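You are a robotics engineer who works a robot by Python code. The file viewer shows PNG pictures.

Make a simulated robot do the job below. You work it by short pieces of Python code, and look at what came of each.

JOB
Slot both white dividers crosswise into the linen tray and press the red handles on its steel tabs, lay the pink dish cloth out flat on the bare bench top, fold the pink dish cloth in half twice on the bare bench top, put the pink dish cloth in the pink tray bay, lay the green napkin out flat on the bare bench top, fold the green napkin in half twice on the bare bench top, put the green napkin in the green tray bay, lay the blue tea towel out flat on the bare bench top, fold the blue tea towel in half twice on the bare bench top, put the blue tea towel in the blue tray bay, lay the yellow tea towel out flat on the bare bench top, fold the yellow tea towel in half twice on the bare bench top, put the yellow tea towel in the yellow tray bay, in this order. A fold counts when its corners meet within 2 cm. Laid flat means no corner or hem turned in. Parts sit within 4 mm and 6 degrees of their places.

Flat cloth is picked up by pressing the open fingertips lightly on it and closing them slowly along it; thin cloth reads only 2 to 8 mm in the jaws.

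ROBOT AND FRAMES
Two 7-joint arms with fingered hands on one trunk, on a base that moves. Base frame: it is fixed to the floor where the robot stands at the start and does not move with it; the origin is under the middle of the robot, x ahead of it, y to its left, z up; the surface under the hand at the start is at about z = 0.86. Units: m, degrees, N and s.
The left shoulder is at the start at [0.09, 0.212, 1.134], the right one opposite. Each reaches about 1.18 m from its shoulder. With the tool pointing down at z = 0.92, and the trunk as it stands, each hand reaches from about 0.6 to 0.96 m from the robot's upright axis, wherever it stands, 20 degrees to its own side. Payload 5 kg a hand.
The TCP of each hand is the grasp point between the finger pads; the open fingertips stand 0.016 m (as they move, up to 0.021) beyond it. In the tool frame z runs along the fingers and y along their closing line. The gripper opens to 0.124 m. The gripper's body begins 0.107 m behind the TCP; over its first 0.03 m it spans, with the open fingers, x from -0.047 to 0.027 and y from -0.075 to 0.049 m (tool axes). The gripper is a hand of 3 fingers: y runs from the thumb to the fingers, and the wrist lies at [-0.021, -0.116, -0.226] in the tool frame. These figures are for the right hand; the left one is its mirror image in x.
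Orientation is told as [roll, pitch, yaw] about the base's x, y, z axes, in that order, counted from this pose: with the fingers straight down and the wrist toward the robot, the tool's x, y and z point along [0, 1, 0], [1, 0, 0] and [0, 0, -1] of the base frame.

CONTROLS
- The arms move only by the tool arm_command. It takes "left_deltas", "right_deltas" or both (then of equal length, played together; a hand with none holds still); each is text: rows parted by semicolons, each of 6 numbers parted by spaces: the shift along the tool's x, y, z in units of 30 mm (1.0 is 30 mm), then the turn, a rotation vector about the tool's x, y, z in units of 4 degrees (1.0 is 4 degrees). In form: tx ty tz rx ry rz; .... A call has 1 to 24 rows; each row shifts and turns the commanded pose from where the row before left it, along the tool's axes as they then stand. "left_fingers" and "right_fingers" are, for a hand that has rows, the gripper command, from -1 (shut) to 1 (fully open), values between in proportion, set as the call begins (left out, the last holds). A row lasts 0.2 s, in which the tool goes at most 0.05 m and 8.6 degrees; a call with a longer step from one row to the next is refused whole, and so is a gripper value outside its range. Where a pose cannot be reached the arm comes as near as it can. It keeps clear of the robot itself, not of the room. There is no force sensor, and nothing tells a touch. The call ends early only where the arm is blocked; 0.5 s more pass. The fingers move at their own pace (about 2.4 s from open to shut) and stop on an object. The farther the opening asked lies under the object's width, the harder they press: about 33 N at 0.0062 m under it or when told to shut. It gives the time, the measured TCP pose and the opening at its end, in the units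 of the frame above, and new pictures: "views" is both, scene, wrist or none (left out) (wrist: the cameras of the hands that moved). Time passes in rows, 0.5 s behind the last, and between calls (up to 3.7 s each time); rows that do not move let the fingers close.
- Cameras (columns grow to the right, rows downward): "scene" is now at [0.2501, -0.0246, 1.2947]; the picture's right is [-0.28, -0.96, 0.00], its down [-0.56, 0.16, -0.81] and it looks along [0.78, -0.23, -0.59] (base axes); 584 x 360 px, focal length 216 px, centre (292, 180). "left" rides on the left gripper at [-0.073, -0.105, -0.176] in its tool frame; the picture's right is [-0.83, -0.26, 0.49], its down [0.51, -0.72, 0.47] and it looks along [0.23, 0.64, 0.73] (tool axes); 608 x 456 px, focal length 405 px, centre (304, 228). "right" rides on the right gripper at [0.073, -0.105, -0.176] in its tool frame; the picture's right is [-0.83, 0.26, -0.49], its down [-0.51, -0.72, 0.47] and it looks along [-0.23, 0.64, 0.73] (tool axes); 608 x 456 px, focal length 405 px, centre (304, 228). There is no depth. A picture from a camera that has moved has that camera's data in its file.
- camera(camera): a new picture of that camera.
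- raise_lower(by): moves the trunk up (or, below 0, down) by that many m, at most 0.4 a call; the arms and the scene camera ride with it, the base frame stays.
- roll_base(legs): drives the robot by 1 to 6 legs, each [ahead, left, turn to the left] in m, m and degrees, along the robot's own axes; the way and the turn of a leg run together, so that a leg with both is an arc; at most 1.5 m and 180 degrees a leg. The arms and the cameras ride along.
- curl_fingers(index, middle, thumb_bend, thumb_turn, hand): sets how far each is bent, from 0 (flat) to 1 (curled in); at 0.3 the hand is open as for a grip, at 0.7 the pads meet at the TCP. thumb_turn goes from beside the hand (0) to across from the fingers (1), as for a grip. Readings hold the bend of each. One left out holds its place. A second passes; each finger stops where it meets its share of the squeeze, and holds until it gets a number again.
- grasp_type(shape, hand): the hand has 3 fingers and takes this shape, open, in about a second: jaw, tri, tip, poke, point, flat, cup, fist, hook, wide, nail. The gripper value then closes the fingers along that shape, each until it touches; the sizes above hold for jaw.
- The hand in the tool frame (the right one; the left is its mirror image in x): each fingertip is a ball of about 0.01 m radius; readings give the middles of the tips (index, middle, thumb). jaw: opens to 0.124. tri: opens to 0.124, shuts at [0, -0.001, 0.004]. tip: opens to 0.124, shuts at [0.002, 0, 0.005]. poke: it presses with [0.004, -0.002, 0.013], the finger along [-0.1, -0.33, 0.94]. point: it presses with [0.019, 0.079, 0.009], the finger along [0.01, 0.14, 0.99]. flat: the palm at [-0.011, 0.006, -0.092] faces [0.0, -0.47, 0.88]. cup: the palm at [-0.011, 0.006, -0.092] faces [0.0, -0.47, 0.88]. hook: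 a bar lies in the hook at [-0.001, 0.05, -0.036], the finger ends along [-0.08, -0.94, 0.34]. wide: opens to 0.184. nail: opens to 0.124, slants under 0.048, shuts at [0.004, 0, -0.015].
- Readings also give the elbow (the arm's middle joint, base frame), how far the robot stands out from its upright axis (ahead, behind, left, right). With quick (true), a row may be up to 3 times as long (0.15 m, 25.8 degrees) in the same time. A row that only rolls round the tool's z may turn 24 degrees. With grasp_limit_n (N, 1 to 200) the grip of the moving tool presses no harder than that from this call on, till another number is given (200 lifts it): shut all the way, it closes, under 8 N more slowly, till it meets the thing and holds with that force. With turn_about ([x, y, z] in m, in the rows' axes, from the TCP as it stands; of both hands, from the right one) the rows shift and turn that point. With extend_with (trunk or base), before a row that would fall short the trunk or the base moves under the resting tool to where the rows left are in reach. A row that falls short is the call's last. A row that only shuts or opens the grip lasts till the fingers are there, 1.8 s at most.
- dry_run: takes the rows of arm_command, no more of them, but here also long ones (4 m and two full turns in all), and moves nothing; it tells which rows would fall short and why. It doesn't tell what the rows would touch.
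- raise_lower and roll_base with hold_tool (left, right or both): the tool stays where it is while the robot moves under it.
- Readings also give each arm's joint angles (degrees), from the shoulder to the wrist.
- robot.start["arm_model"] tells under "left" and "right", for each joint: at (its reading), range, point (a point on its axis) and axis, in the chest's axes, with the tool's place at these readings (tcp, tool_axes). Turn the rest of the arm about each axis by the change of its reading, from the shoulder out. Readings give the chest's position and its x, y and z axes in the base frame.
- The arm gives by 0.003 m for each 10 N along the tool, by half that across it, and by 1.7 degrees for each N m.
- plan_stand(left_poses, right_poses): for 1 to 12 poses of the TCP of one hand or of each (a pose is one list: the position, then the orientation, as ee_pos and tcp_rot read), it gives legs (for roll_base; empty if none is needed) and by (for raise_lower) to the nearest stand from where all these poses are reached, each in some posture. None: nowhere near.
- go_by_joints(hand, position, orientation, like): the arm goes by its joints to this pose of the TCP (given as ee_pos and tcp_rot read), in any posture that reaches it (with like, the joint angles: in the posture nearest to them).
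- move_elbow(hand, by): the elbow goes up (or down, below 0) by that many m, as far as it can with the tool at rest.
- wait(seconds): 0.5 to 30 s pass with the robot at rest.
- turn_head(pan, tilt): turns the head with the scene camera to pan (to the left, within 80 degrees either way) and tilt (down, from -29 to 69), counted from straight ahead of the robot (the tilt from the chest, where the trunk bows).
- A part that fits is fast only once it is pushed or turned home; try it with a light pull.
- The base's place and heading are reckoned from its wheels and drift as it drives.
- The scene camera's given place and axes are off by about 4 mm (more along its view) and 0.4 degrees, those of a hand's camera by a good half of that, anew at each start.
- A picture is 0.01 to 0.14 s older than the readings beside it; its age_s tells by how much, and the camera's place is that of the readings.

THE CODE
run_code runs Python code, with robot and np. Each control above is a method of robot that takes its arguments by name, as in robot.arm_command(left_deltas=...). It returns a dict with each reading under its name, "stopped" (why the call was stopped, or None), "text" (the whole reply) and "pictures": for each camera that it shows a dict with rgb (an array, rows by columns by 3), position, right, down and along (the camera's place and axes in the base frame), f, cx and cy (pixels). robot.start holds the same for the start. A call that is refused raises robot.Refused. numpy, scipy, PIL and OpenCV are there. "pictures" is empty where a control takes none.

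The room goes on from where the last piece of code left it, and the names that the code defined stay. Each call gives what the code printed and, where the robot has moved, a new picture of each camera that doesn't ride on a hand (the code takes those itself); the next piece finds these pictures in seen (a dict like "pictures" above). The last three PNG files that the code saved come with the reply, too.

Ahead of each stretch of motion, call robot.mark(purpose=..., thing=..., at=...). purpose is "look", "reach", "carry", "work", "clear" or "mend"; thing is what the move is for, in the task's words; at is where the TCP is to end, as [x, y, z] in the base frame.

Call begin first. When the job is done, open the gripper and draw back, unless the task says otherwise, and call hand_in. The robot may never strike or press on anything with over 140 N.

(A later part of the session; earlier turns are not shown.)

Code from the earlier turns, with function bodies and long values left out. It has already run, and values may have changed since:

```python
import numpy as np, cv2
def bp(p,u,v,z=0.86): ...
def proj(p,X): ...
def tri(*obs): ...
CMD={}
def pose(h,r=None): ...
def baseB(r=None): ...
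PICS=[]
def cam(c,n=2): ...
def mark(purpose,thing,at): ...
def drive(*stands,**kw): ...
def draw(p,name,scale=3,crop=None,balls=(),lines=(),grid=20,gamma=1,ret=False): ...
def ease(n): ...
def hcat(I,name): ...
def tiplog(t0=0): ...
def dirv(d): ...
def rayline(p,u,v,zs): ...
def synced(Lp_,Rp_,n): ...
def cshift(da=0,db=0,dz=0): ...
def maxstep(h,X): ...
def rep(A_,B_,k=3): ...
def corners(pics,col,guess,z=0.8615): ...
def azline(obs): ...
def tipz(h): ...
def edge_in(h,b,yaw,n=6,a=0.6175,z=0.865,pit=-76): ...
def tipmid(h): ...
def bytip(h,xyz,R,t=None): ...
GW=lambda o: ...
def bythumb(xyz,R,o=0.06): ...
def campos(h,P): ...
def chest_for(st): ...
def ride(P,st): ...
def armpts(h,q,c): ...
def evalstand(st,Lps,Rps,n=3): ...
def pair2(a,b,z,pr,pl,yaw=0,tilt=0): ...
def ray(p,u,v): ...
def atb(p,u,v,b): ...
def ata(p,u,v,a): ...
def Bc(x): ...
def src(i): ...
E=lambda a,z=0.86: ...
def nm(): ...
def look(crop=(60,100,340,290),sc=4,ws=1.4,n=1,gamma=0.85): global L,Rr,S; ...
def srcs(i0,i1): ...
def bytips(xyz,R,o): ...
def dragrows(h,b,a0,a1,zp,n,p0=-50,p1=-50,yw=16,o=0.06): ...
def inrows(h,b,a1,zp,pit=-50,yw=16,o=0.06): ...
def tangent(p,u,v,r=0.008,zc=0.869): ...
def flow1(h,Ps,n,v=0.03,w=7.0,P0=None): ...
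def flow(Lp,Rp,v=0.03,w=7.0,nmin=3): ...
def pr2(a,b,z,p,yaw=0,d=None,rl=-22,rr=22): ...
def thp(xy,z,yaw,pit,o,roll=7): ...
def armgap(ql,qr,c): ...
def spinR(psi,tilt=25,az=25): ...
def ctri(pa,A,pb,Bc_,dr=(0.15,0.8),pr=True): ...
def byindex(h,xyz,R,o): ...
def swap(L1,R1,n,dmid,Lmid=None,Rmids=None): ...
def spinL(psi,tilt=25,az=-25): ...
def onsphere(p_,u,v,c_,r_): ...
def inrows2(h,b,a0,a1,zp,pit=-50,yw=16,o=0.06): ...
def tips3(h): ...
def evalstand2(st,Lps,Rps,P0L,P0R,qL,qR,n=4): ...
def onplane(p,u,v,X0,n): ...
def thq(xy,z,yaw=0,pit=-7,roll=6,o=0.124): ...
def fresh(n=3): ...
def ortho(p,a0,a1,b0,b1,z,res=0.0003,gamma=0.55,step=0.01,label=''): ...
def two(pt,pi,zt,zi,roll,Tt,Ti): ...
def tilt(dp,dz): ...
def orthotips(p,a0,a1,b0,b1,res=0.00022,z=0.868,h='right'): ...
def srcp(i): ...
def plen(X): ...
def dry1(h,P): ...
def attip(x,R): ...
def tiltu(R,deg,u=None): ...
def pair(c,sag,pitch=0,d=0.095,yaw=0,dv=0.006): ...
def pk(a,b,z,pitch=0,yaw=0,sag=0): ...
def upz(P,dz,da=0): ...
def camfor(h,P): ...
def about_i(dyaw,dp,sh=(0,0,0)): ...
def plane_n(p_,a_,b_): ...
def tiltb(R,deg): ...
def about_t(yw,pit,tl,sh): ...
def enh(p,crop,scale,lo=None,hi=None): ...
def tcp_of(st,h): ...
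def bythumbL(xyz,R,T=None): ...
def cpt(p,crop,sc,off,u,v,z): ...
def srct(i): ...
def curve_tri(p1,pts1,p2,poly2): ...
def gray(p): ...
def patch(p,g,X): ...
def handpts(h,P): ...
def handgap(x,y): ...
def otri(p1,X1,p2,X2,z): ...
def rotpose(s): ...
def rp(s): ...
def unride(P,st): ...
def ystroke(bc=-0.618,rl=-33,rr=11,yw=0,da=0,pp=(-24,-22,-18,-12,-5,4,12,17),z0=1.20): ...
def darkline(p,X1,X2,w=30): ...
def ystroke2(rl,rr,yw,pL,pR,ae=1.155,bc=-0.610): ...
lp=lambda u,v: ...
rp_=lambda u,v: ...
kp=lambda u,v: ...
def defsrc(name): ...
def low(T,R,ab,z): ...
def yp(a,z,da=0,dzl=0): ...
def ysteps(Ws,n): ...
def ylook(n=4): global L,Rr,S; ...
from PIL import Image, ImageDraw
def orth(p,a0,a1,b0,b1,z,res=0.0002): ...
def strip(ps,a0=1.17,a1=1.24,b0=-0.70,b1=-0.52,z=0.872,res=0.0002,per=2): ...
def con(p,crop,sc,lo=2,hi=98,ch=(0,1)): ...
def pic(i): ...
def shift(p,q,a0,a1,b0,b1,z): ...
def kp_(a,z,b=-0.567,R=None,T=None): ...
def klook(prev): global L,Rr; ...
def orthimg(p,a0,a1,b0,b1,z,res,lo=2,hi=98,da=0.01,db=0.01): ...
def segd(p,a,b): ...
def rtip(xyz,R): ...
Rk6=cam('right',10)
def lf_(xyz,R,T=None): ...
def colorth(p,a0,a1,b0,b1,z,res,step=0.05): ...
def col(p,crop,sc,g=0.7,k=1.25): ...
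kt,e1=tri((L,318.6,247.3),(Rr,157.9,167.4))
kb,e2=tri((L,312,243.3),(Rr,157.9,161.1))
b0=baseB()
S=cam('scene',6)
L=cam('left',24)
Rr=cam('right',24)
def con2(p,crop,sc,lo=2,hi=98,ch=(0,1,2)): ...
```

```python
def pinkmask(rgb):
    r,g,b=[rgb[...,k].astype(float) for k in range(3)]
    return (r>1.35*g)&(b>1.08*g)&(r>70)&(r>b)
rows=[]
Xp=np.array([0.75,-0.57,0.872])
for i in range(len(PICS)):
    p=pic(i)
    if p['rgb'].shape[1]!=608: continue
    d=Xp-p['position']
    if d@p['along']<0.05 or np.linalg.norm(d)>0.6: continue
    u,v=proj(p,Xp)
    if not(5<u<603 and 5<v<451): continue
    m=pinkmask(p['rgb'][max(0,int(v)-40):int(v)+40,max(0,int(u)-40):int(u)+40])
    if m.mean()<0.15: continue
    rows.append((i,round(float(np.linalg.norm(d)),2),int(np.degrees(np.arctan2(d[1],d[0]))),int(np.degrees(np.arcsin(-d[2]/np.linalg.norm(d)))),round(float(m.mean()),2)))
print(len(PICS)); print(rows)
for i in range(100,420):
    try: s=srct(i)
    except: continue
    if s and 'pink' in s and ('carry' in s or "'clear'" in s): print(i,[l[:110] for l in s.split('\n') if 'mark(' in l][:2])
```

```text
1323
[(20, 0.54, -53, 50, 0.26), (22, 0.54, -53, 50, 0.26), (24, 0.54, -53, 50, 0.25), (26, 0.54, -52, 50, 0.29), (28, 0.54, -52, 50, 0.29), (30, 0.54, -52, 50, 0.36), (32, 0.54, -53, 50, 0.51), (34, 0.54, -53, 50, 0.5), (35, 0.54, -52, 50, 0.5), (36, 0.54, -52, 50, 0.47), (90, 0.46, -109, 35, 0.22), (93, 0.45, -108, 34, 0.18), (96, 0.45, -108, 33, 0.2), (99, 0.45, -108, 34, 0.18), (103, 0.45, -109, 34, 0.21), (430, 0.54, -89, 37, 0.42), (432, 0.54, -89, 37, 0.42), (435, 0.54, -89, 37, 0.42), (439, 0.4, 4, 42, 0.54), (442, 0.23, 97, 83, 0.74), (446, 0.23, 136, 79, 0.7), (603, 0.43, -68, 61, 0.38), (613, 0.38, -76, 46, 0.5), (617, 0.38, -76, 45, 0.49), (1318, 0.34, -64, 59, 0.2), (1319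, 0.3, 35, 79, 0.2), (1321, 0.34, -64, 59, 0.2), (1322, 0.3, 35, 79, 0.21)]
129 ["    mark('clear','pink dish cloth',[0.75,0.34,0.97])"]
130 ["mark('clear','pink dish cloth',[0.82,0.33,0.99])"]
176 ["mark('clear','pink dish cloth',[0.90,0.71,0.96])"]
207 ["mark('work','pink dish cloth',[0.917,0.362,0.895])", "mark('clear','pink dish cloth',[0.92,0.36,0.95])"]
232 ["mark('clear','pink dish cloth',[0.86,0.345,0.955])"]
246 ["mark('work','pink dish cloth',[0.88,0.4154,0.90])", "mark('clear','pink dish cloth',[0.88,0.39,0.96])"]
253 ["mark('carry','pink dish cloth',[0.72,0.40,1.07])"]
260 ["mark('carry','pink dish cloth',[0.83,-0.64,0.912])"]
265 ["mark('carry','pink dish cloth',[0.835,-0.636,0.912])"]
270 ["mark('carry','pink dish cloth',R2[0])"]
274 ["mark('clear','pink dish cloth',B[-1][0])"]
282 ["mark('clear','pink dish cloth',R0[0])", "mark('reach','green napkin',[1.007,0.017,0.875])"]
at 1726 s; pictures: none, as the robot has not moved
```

```python
for i in list(range(246,283)):
    try: s=srct(i)
    except: continue
    if s and ('both(' in s or 'arm_command' in s or 'drive(' in s): print('####',i); print('\n'.join(l[:260] for l in s.split('\n') if not l.startswith(('draw','hcat','look','S=','print')))[:700])
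def sheet(ids,per=4,sc=0.8,g=0.75):
    ims=[]
    for i in ids:
        p=pic(i); im=Image.fromarray(np.clip((np.clip(p['rgb'],0,255)/255.)**g*255,0,255).astype(np.uint8)); im=im.resize((int(608*sc),int(im.size[1]*608*sc/im.size[0]))); ImageDraw.Draw(im).text((4,4),str(i),fill=(255,255,0)); ims.append(im)
    w,h=int(608*sc),int(456*sc); O=Image.new('RGB',(w*per,h*((len(ims)+per-1)//per)))
    for k,I in enumerate(ims): O.paste(I,((k%per)*w,(k//per)*h))
    O.save(nm())
sheet([i for i in range(412,450) if pic(i)['rgb'].shape[1]==608][-20:])
sheet([603,613,617,1321],per=2,sc=1.5)
```

```text
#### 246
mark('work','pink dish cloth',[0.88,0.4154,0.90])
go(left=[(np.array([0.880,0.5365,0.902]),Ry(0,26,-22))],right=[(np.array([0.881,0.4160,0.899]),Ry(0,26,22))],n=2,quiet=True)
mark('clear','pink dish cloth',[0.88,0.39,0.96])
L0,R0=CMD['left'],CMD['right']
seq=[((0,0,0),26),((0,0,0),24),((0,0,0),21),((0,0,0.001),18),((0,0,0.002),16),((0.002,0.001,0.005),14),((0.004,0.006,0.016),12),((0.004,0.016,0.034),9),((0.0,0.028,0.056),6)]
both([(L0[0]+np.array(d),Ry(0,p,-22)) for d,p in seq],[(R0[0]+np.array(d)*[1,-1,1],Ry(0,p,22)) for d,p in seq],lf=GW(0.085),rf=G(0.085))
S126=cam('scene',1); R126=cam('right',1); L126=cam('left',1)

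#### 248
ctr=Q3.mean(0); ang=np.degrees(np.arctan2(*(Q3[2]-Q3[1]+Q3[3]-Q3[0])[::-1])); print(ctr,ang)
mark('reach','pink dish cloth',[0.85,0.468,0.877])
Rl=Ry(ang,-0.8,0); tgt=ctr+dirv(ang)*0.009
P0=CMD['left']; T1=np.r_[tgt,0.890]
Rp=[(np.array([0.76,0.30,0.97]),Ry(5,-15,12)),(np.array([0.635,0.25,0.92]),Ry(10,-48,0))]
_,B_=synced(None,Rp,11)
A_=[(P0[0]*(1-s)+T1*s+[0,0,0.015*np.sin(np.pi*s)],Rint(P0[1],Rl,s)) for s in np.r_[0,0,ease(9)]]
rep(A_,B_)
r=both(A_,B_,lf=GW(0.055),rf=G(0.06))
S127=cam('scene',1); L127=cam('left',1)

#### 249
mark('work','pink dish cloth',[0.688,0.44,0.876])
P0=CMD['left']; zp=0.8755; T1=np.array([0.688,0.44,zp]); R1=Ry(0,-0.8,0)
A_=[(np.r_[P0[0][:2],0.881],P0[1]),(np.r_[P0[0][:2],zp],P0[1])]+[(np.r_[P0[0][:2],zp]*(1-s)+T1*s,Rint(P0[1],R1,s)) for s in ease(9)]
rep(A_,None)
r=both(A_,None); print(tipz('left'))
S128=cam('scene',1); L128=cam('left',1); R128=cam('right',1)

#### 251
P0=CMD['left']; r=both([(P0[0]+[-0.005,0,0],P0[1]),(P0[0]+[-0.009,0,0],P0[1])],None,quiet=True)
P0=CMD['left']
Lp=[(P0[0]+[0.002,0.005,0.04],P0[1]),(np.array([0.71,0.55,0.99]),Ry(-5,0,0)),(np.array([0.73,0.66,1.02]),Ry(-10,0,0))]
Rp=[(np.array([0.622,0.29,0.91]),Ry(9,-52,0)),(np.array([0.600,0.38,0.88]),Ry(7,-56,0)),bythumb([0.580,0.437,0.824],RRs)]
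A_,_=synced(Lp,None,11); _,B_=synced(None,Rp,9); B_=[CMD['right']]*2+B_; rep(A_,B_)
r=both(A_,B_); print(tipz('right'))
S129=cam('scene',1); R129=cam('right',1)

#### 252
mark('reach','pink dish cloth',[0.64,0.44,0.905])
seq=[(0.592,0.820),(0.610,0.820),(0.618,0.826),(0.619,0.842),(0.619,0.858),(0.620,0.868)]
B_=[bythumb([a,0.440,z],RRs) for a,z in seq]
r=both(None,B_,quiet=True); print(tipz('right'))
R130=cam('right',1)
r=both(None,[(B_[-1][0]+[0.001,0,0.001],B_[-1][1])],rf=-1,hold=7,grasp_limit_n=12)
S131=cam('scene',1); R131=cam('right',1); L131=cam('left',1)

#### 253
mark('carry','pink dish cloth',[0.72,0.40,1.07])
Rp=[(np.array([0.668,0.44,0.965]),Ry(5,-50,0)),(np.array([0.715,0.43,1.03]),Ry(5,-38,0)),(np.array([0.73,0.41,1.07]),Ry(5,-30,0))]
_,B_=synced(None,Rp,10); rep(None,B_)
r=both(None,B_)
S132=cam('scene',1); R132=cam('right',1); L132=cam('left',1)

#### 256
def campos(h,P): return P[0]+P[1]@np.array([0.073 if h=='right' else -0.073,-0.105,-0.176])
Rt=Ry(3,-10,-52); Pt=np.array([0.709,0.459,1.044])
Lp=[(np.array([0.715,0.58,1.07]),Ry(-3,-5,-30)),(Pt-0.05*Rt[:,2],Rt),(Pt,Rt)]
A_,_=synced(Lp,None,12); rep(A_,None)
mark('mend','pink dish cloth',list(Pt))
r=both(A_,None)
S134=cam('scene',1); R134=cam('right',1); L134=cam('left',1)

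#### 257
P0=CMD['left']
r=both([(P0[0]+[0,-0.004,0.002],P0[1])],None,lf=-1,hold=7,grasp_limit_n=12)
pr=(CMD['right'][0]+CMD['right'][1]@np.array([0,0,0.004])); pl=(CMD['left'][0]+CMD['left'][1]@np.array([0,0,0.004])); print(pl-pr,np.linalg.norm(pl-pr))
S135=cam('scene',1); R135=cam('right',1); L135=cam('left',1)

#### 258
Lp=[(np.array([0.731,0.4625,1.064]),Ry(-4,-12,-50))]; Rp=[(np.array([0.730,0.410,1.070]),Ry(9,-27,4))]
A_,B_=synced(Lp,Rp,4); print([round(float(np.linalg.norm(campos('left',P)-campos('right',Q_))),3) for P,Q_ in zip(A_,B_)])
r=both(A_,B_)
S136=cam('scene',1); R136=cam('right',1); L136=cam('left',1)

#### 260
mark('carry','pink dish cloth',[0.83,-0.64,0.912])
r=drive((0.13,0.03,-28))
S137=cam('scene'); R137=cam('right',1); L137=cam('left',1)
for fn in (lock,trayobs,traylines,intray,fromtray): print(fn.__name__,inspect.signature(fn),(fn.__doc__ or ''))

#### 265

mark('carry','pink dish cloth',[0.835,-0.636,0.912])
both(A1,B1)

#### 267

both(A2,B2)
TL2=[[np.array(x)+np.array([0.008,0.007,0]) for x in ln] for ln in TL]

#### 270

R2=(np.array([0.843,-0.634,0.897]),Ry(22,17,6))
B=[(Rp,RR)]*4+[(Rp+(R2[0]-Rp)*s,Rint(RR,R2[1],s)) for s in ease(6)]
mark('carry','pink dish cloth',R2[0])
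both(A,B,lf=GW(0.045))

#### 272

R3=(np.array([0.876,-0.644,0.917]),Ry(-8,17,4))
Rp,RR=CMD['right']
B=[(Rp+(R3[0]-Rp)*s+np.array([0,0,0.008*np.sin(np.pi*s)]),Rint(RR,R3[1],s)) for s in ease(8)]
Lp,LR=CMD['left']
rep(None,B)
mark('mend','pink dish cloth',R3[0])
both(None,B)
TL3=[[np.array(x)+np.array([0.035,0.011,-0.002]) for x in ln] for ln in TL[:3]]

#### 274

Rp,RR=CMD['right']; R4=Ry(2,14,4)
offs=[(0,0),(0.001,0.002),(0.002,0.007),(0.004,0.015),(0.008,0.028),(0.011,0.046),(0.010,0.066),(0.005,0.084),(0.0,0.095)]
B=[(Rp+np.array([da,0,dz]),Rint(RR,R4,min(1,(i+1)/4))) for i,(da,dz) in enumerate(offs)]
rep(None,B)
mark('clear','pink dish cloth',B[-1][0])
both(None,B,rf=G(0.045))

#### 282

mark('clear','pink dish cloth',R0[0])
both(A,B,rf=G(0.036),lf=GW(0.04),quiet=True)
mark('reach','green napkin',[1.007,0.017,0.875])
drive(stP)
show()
at 1726 s; pictures: p34.png, p35.png
```

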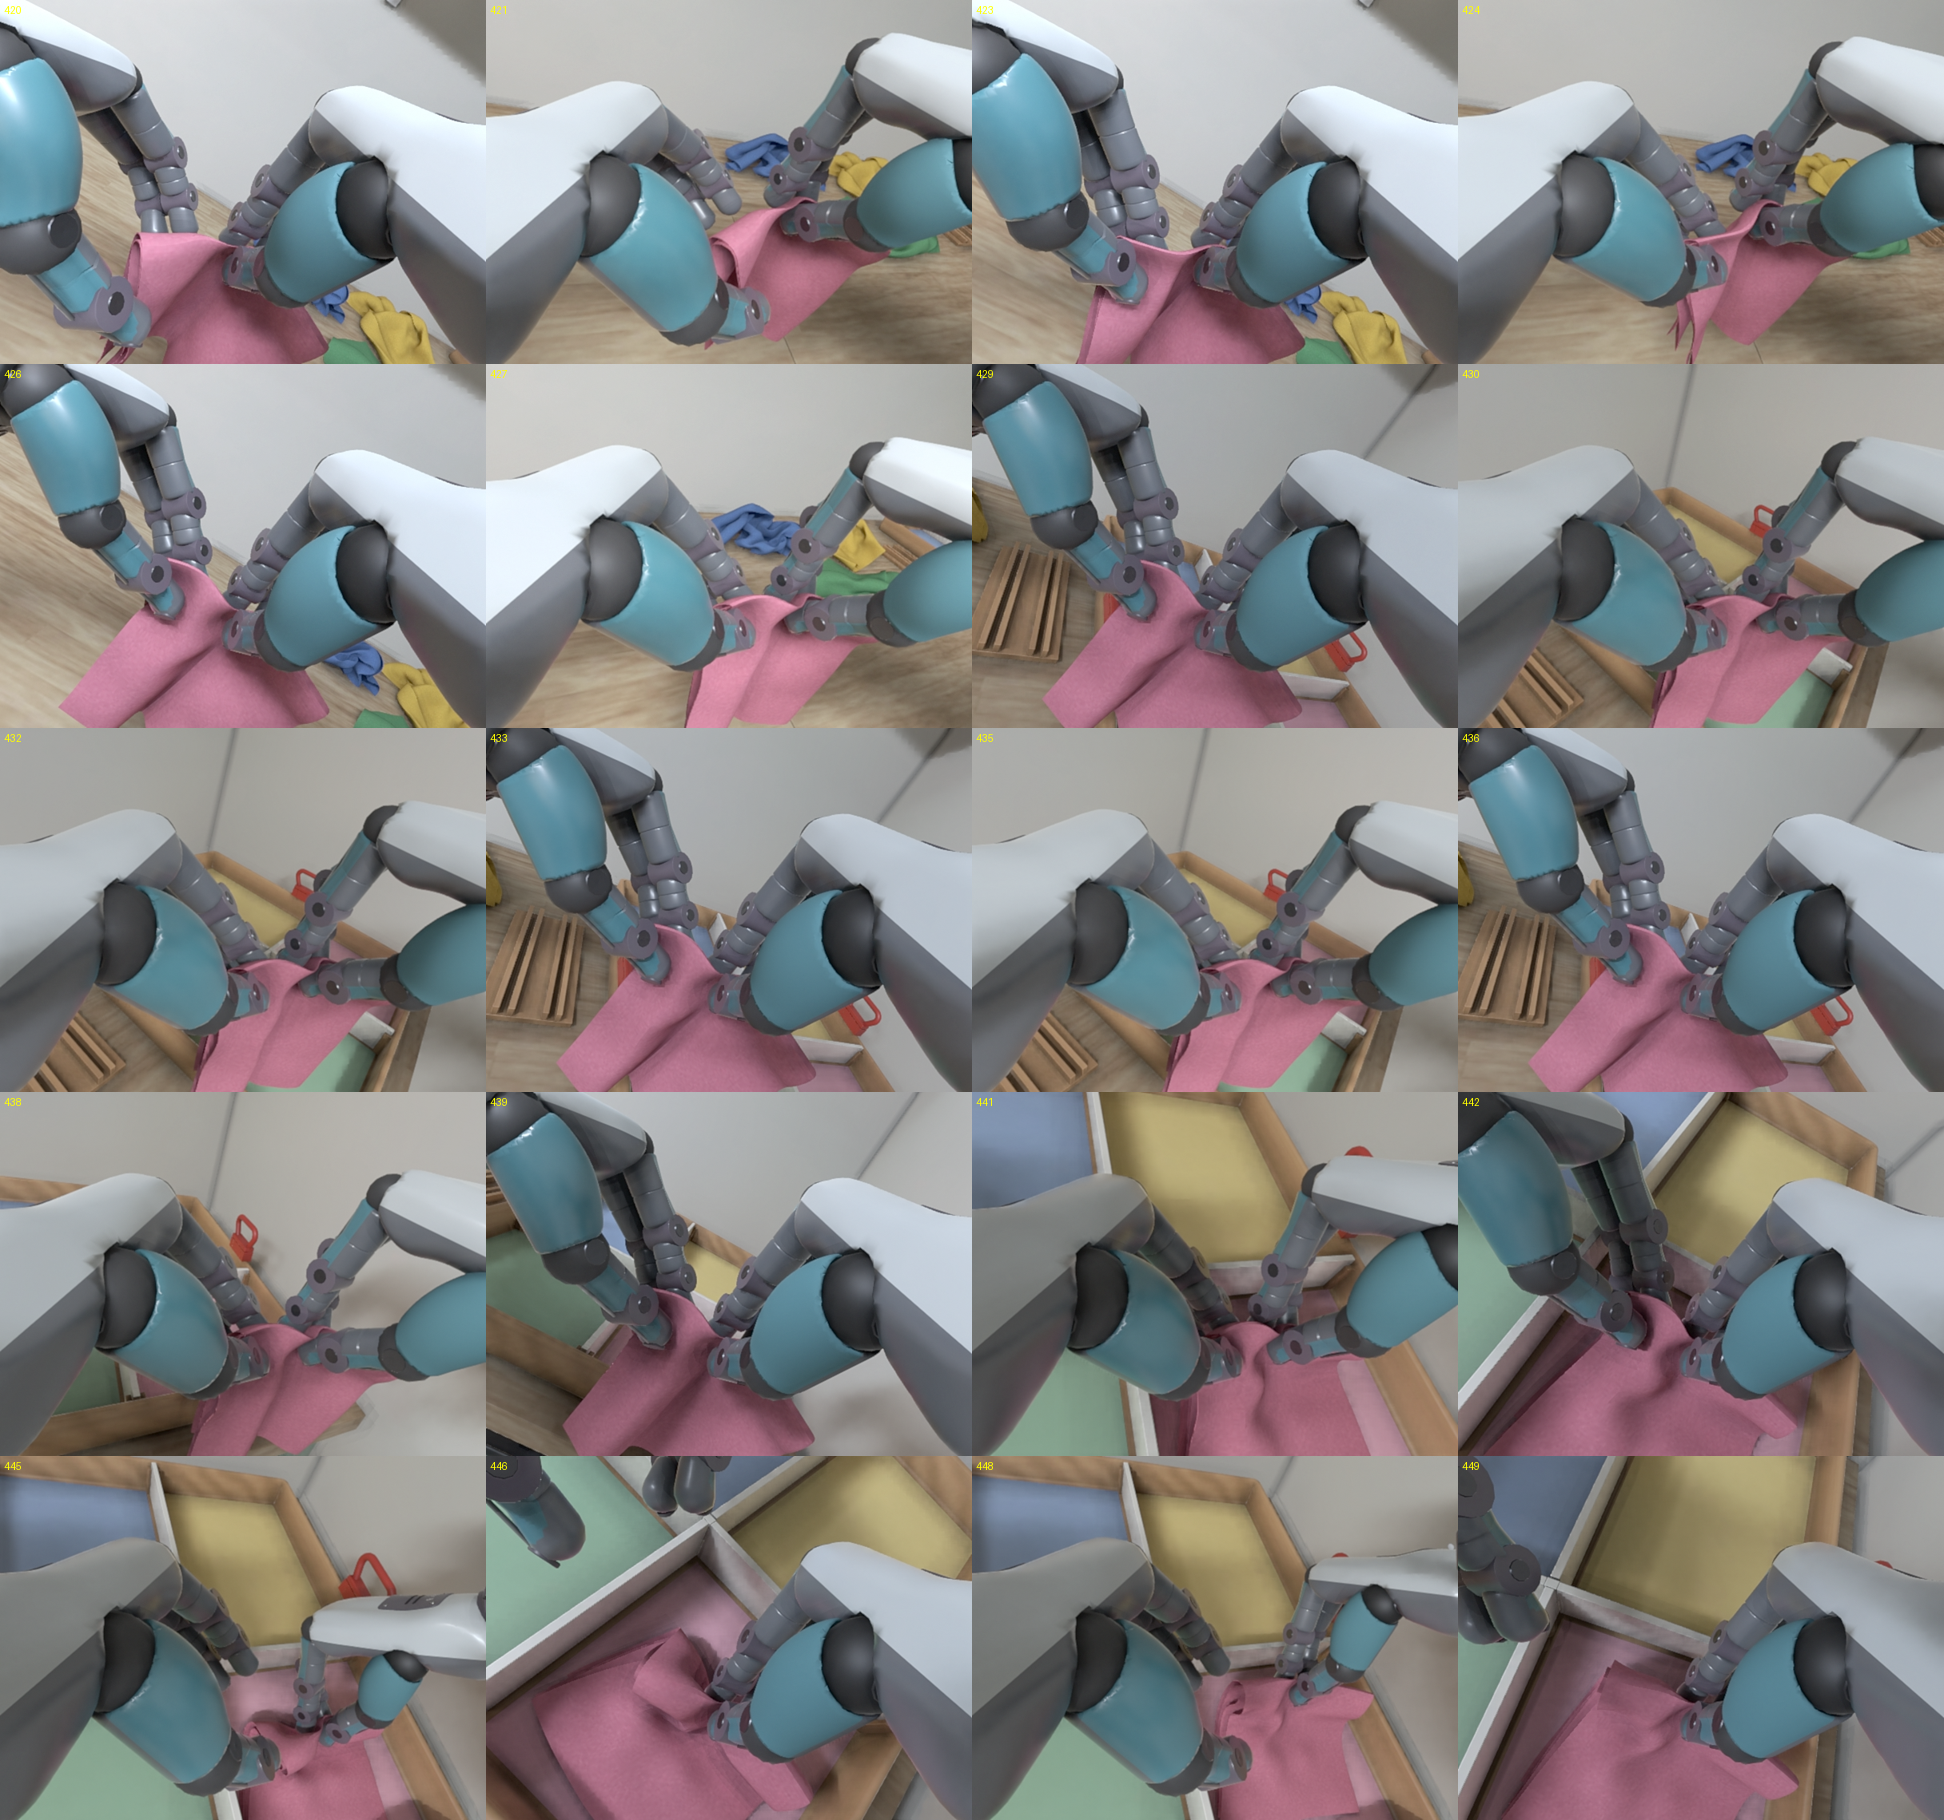

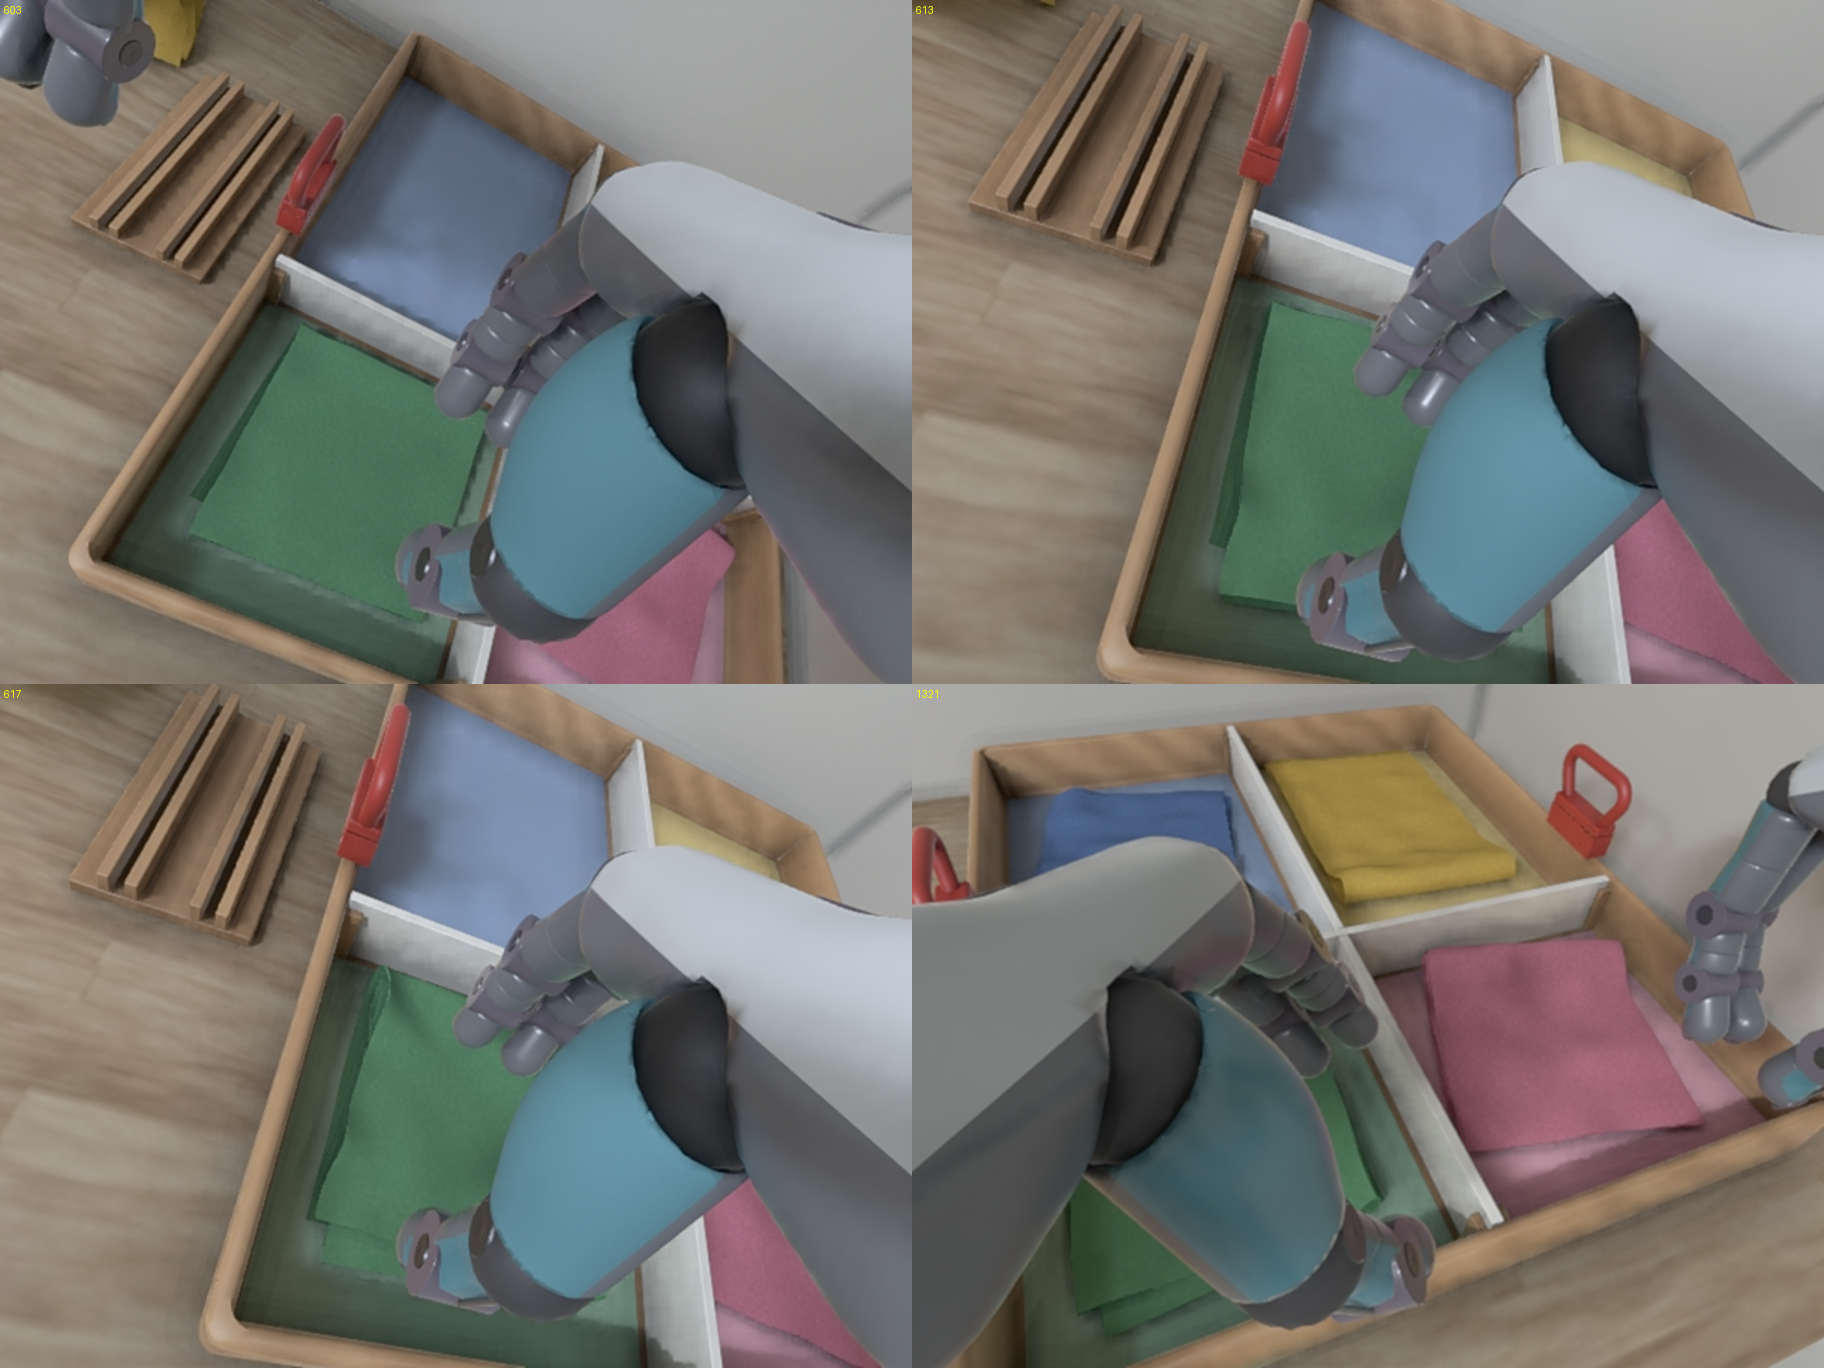

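```python
ids=[i for i in range(449,475) if pic(i)['rgb'].shape[1]==608]; print([(i,np.round(pic(i)['position'],2).tolist()) for i in ids])
sheet(ids[:6],per=3,sc=1.05,g=0.6)
hcat([col(pic(446),(20,180,320,456),3,0.6,1.3),col(pic(449),(0,230,300,456),3,0.6,1.3)],nm())
for i in range(275,282): print('###',i); print(srct(i)[:900])
```

```text
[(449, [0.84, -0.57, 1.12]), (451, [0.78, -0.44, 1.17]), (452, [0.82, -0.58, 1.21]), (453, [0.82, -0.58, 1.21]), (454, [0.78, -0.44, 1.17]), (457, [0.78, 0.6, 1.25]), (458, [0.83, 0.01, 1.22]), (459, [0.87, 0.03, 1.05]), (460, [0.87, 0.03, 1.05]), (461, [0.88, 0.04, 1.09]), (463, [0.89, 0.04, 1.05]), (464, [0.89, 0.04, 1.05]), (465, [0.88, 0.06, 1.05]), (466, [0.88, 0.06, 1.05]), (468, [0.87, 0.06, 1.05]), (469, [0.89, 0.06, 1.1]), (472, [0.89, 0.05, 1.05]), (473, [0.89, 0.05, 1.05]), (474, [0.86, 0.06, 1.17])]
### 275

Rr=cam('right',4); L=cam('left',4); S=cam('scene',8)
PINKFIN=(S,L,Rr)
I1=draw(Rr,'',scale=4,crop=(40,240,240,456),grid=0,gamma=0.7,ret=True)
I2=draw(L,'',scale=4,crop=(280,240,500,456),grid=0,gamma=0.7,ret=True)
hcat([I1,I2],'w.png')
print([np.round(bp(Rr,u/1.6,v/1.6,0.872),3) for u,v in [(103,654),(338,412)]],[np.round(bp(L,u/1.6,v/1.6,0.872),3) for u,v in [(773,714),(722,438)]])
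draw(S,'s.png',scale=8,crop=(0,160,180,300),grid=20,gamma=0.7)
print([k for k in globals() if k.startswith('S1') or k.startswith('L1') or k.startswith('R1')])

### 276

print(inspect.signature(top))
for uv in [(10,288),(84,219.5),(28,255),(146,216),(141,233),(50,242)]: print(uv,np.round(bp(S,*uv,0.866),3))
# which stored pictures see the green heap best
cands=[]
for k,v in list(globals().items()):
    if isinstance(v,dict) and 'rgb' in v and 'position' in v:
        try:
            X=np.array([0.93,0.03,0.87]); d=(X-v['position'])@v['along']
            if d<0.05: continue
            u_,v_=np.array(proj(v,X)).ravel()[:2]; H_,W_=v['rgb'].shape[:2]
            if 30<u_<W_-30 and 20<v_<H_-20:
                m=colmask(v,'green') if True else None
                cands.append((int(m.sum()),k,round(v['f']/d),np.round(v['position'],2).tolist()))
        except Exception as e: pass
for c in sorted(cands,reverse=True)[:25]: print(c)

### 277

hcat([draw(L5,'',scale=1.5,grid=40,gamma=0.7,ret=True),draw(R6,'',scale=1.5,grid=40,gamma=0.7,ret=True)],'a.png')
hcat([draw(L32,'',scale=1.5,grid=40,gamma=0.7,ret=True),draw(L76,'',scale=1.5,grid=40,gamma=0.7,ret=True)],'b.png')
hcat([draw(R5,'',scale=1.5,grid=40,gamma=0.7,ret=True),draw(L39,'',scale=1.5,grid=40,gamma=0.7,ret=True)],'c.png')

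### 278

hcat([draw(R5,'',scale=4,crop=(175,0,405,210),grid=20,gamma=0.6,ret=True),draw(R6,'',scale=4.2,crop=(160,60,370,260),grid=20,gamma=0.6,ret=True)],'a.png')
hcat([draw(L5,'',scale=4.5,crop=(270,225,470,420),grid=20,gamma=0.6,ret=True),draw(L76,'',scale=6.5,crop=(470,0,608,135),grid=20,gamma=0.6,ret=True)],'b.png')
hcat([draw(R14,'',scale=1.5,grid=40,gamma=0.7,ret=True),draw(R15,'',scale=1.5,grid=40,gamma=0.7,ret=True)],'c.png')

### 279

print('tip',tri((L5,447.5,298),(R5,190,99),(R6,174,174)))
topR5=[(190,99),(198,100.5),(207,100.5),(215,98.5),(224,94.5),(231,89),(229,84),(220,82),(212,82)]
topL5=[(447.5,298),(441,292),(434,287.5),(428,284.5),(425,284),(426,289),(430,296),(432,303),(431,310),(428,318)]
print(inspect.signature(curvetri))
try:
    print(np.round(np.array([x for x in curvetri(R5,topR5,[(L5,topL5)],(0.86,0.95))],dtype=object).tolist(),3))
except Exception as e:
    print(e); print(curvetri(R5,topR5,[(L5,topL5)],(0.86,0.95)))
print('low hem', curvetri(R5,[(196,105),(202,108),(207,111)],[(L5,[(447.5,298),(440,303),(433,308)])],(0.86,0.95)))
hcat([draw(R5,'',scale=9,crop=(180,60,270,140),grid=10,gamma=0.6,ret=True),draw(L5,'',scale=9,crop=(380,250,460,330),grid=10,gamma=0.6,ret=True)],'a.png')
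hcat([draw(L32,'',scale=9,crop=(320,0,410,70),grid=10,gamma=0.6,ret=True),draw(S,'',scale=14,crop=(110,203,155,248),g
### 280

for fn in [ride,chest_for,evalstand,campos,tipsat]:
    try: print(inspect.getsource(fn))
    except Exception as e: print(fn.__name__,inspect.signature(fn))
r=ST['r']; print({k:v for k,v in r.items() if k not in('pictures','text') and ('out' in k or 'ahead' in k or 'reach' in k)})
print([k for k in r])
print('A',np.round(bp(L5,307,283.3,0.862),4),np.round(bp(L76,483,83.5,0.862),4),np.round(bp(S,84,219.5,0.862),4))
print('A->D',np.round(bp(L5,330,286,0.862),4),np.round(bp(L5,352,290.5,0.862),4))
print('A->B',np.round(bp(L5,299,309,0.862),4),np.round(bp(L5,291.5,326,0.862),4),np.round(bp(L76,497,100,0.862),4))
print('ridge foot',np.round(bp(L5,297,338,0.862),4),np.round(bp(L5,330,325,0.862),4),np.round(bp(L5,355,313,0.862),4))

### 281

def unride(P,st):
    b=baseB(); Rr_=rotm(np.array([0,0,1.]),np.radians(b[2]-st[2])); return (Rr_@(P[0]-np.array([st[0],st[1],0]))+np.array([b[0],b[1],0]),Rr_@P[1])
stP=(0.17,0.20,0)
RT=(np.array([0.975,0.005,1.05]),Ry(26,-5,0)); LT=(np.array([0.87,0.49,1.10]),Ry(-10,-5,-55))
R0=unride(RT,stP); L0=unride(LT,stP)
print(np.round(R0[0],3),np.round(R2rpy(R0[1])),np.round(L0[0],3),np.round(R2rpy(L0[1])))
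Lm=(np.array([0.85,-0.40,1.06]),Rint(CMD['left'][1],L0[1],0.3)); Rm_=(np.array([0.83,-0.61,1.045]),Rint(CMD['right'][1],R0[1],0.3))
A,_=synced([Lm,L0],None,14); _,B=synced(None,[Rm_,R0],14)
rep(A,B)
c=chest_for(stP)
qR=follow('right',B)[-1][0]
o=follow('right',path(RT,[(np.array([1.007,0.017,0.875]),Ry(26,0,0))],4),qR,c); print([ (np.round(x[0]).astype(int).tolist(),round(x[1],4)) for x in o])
at 1726 s; pictures: p36.png, p37.png
```

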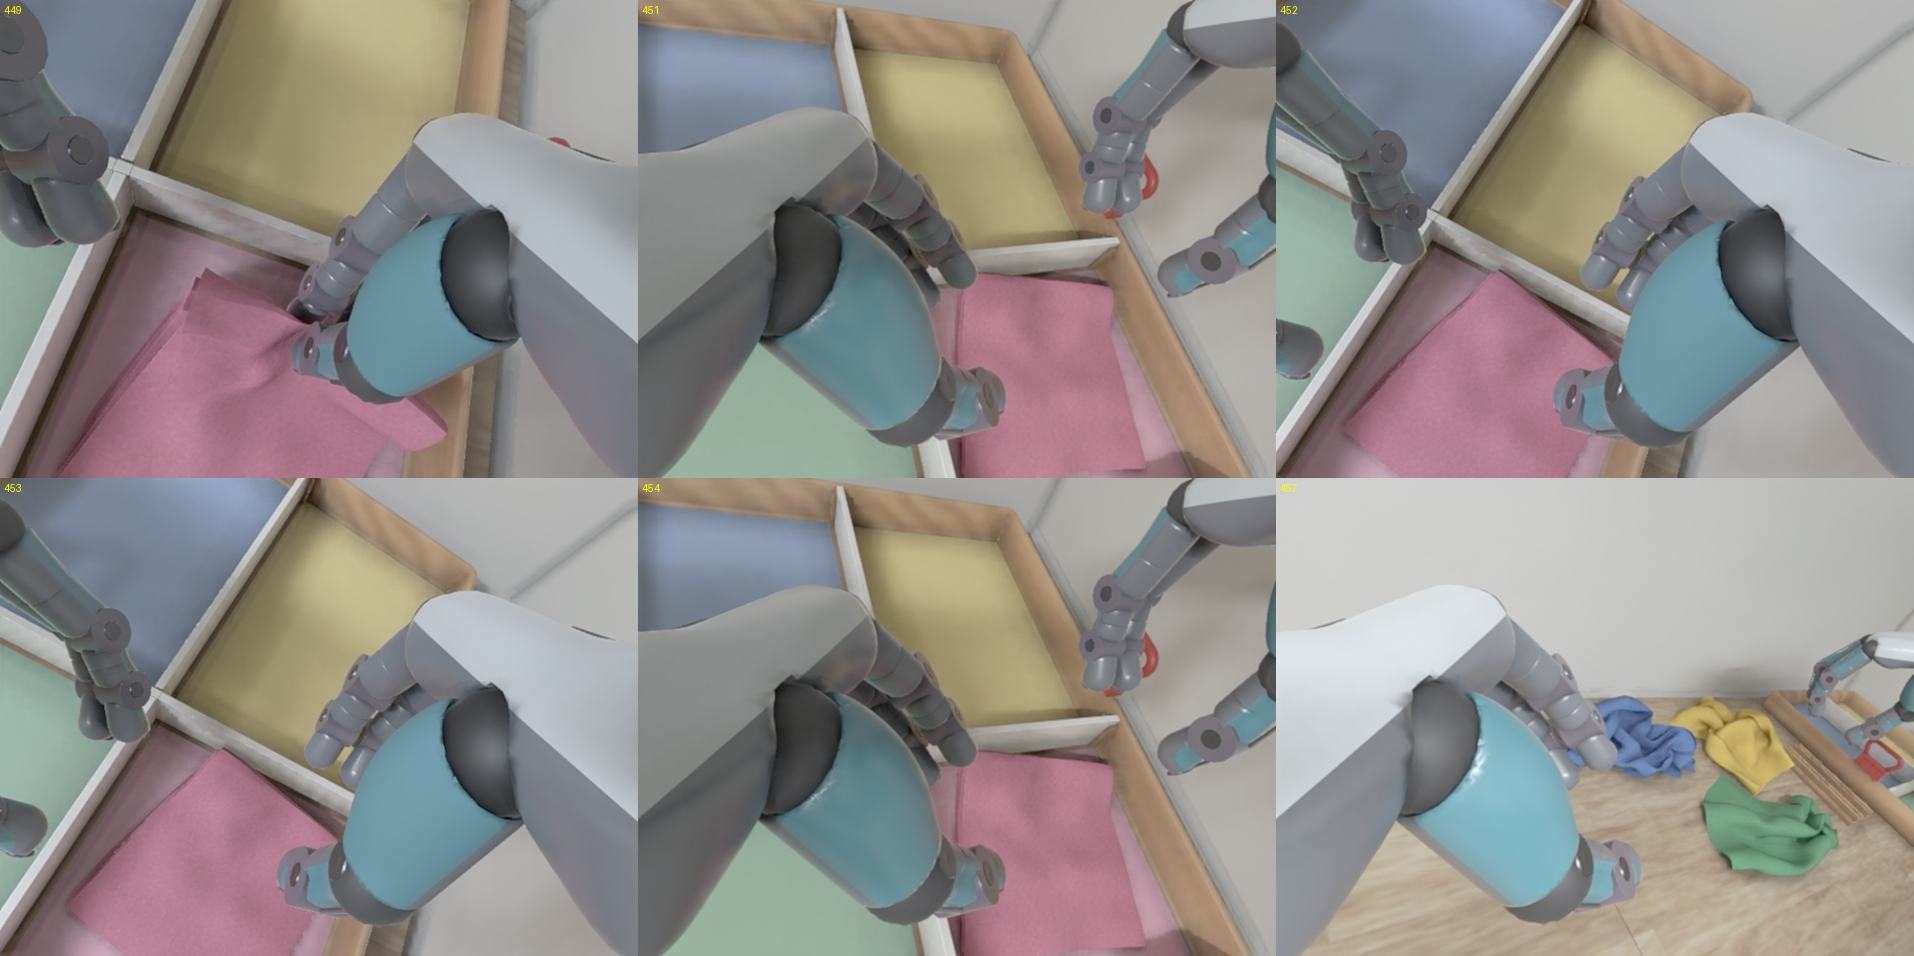

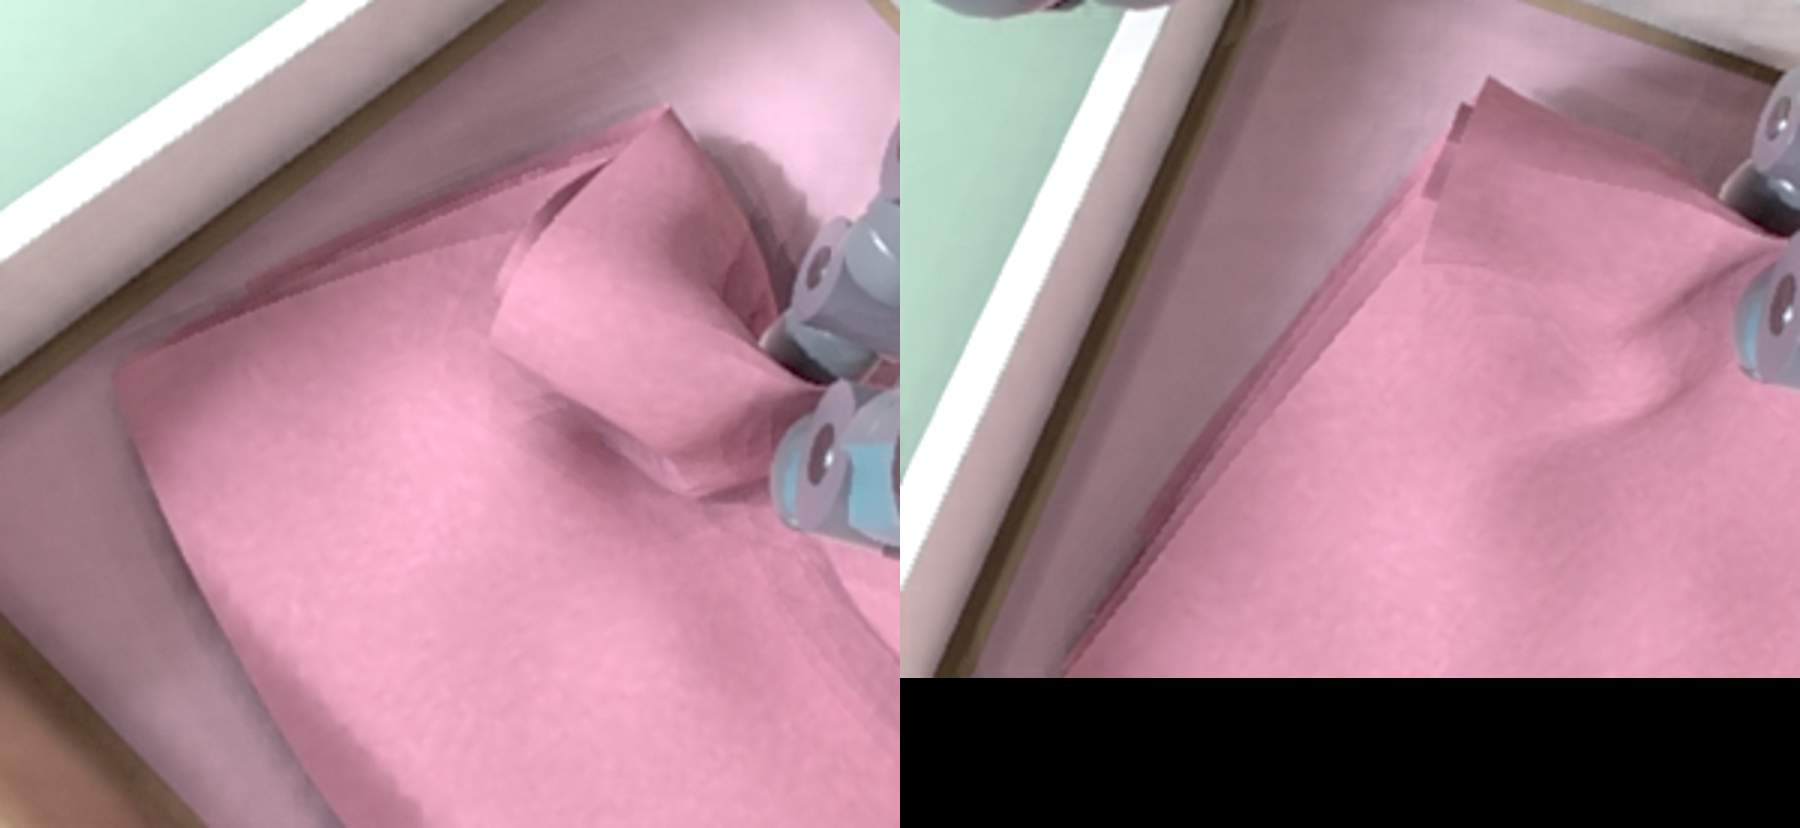

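```python
def cole(p,crop,sc,ch=None,lo=1,hi=99):
    x0,y0,x1,y1=crop; im=p['rgb'][y0:y1,x0:x1].astype(float); out=np.zeros_like(im)
    for k in range(3):
        a,b=np.percentile(im[...,k],[lo,hi]); out[...,k]=np.clip((im[...,k]-a)/(b-a),0,1)**0.8*255
    I=Image.fromarray(out.astype(np.uint8)).resize(((x1-x0)*sc,(y1-y0)*sc),Image.BICUBIC); D=ImageDraw.Draw(I)
    for x in range((x0+9)//10*10,x1,10): D.text(((x-x0+0.5)*sc,0),str(x),fill=(255,255,0))
    for y in range((y0+9)//10*10,y1,10):
        D.text((0,(y-y0+0.5)*sc),str(y),fill=(255,255,0))
        for x in range((x0+9)//10*10,x1,10): X,Y=(x-x0+0.5)*sc,(y-y0+0.5)*sc; D.ellipse([X-1,Y-1,X+1,Y+1],fill=(0,255,255))
    return I
hcat([cole(Rr,(132,180,212,275),10),cole(L,(335,225,385,320),10)],nm())
hcat([cole(pic(446),(45,250,145,330),10),cole(pic(453),(55,345,135,425),10)],nm())
hcat([cole(L,(470,265,545,310),14),cole(pic(454),(280,340,330,456),6)],nm())
```

```text
at 1726 s; pictures: p38.png, p39.png, p0.png
```

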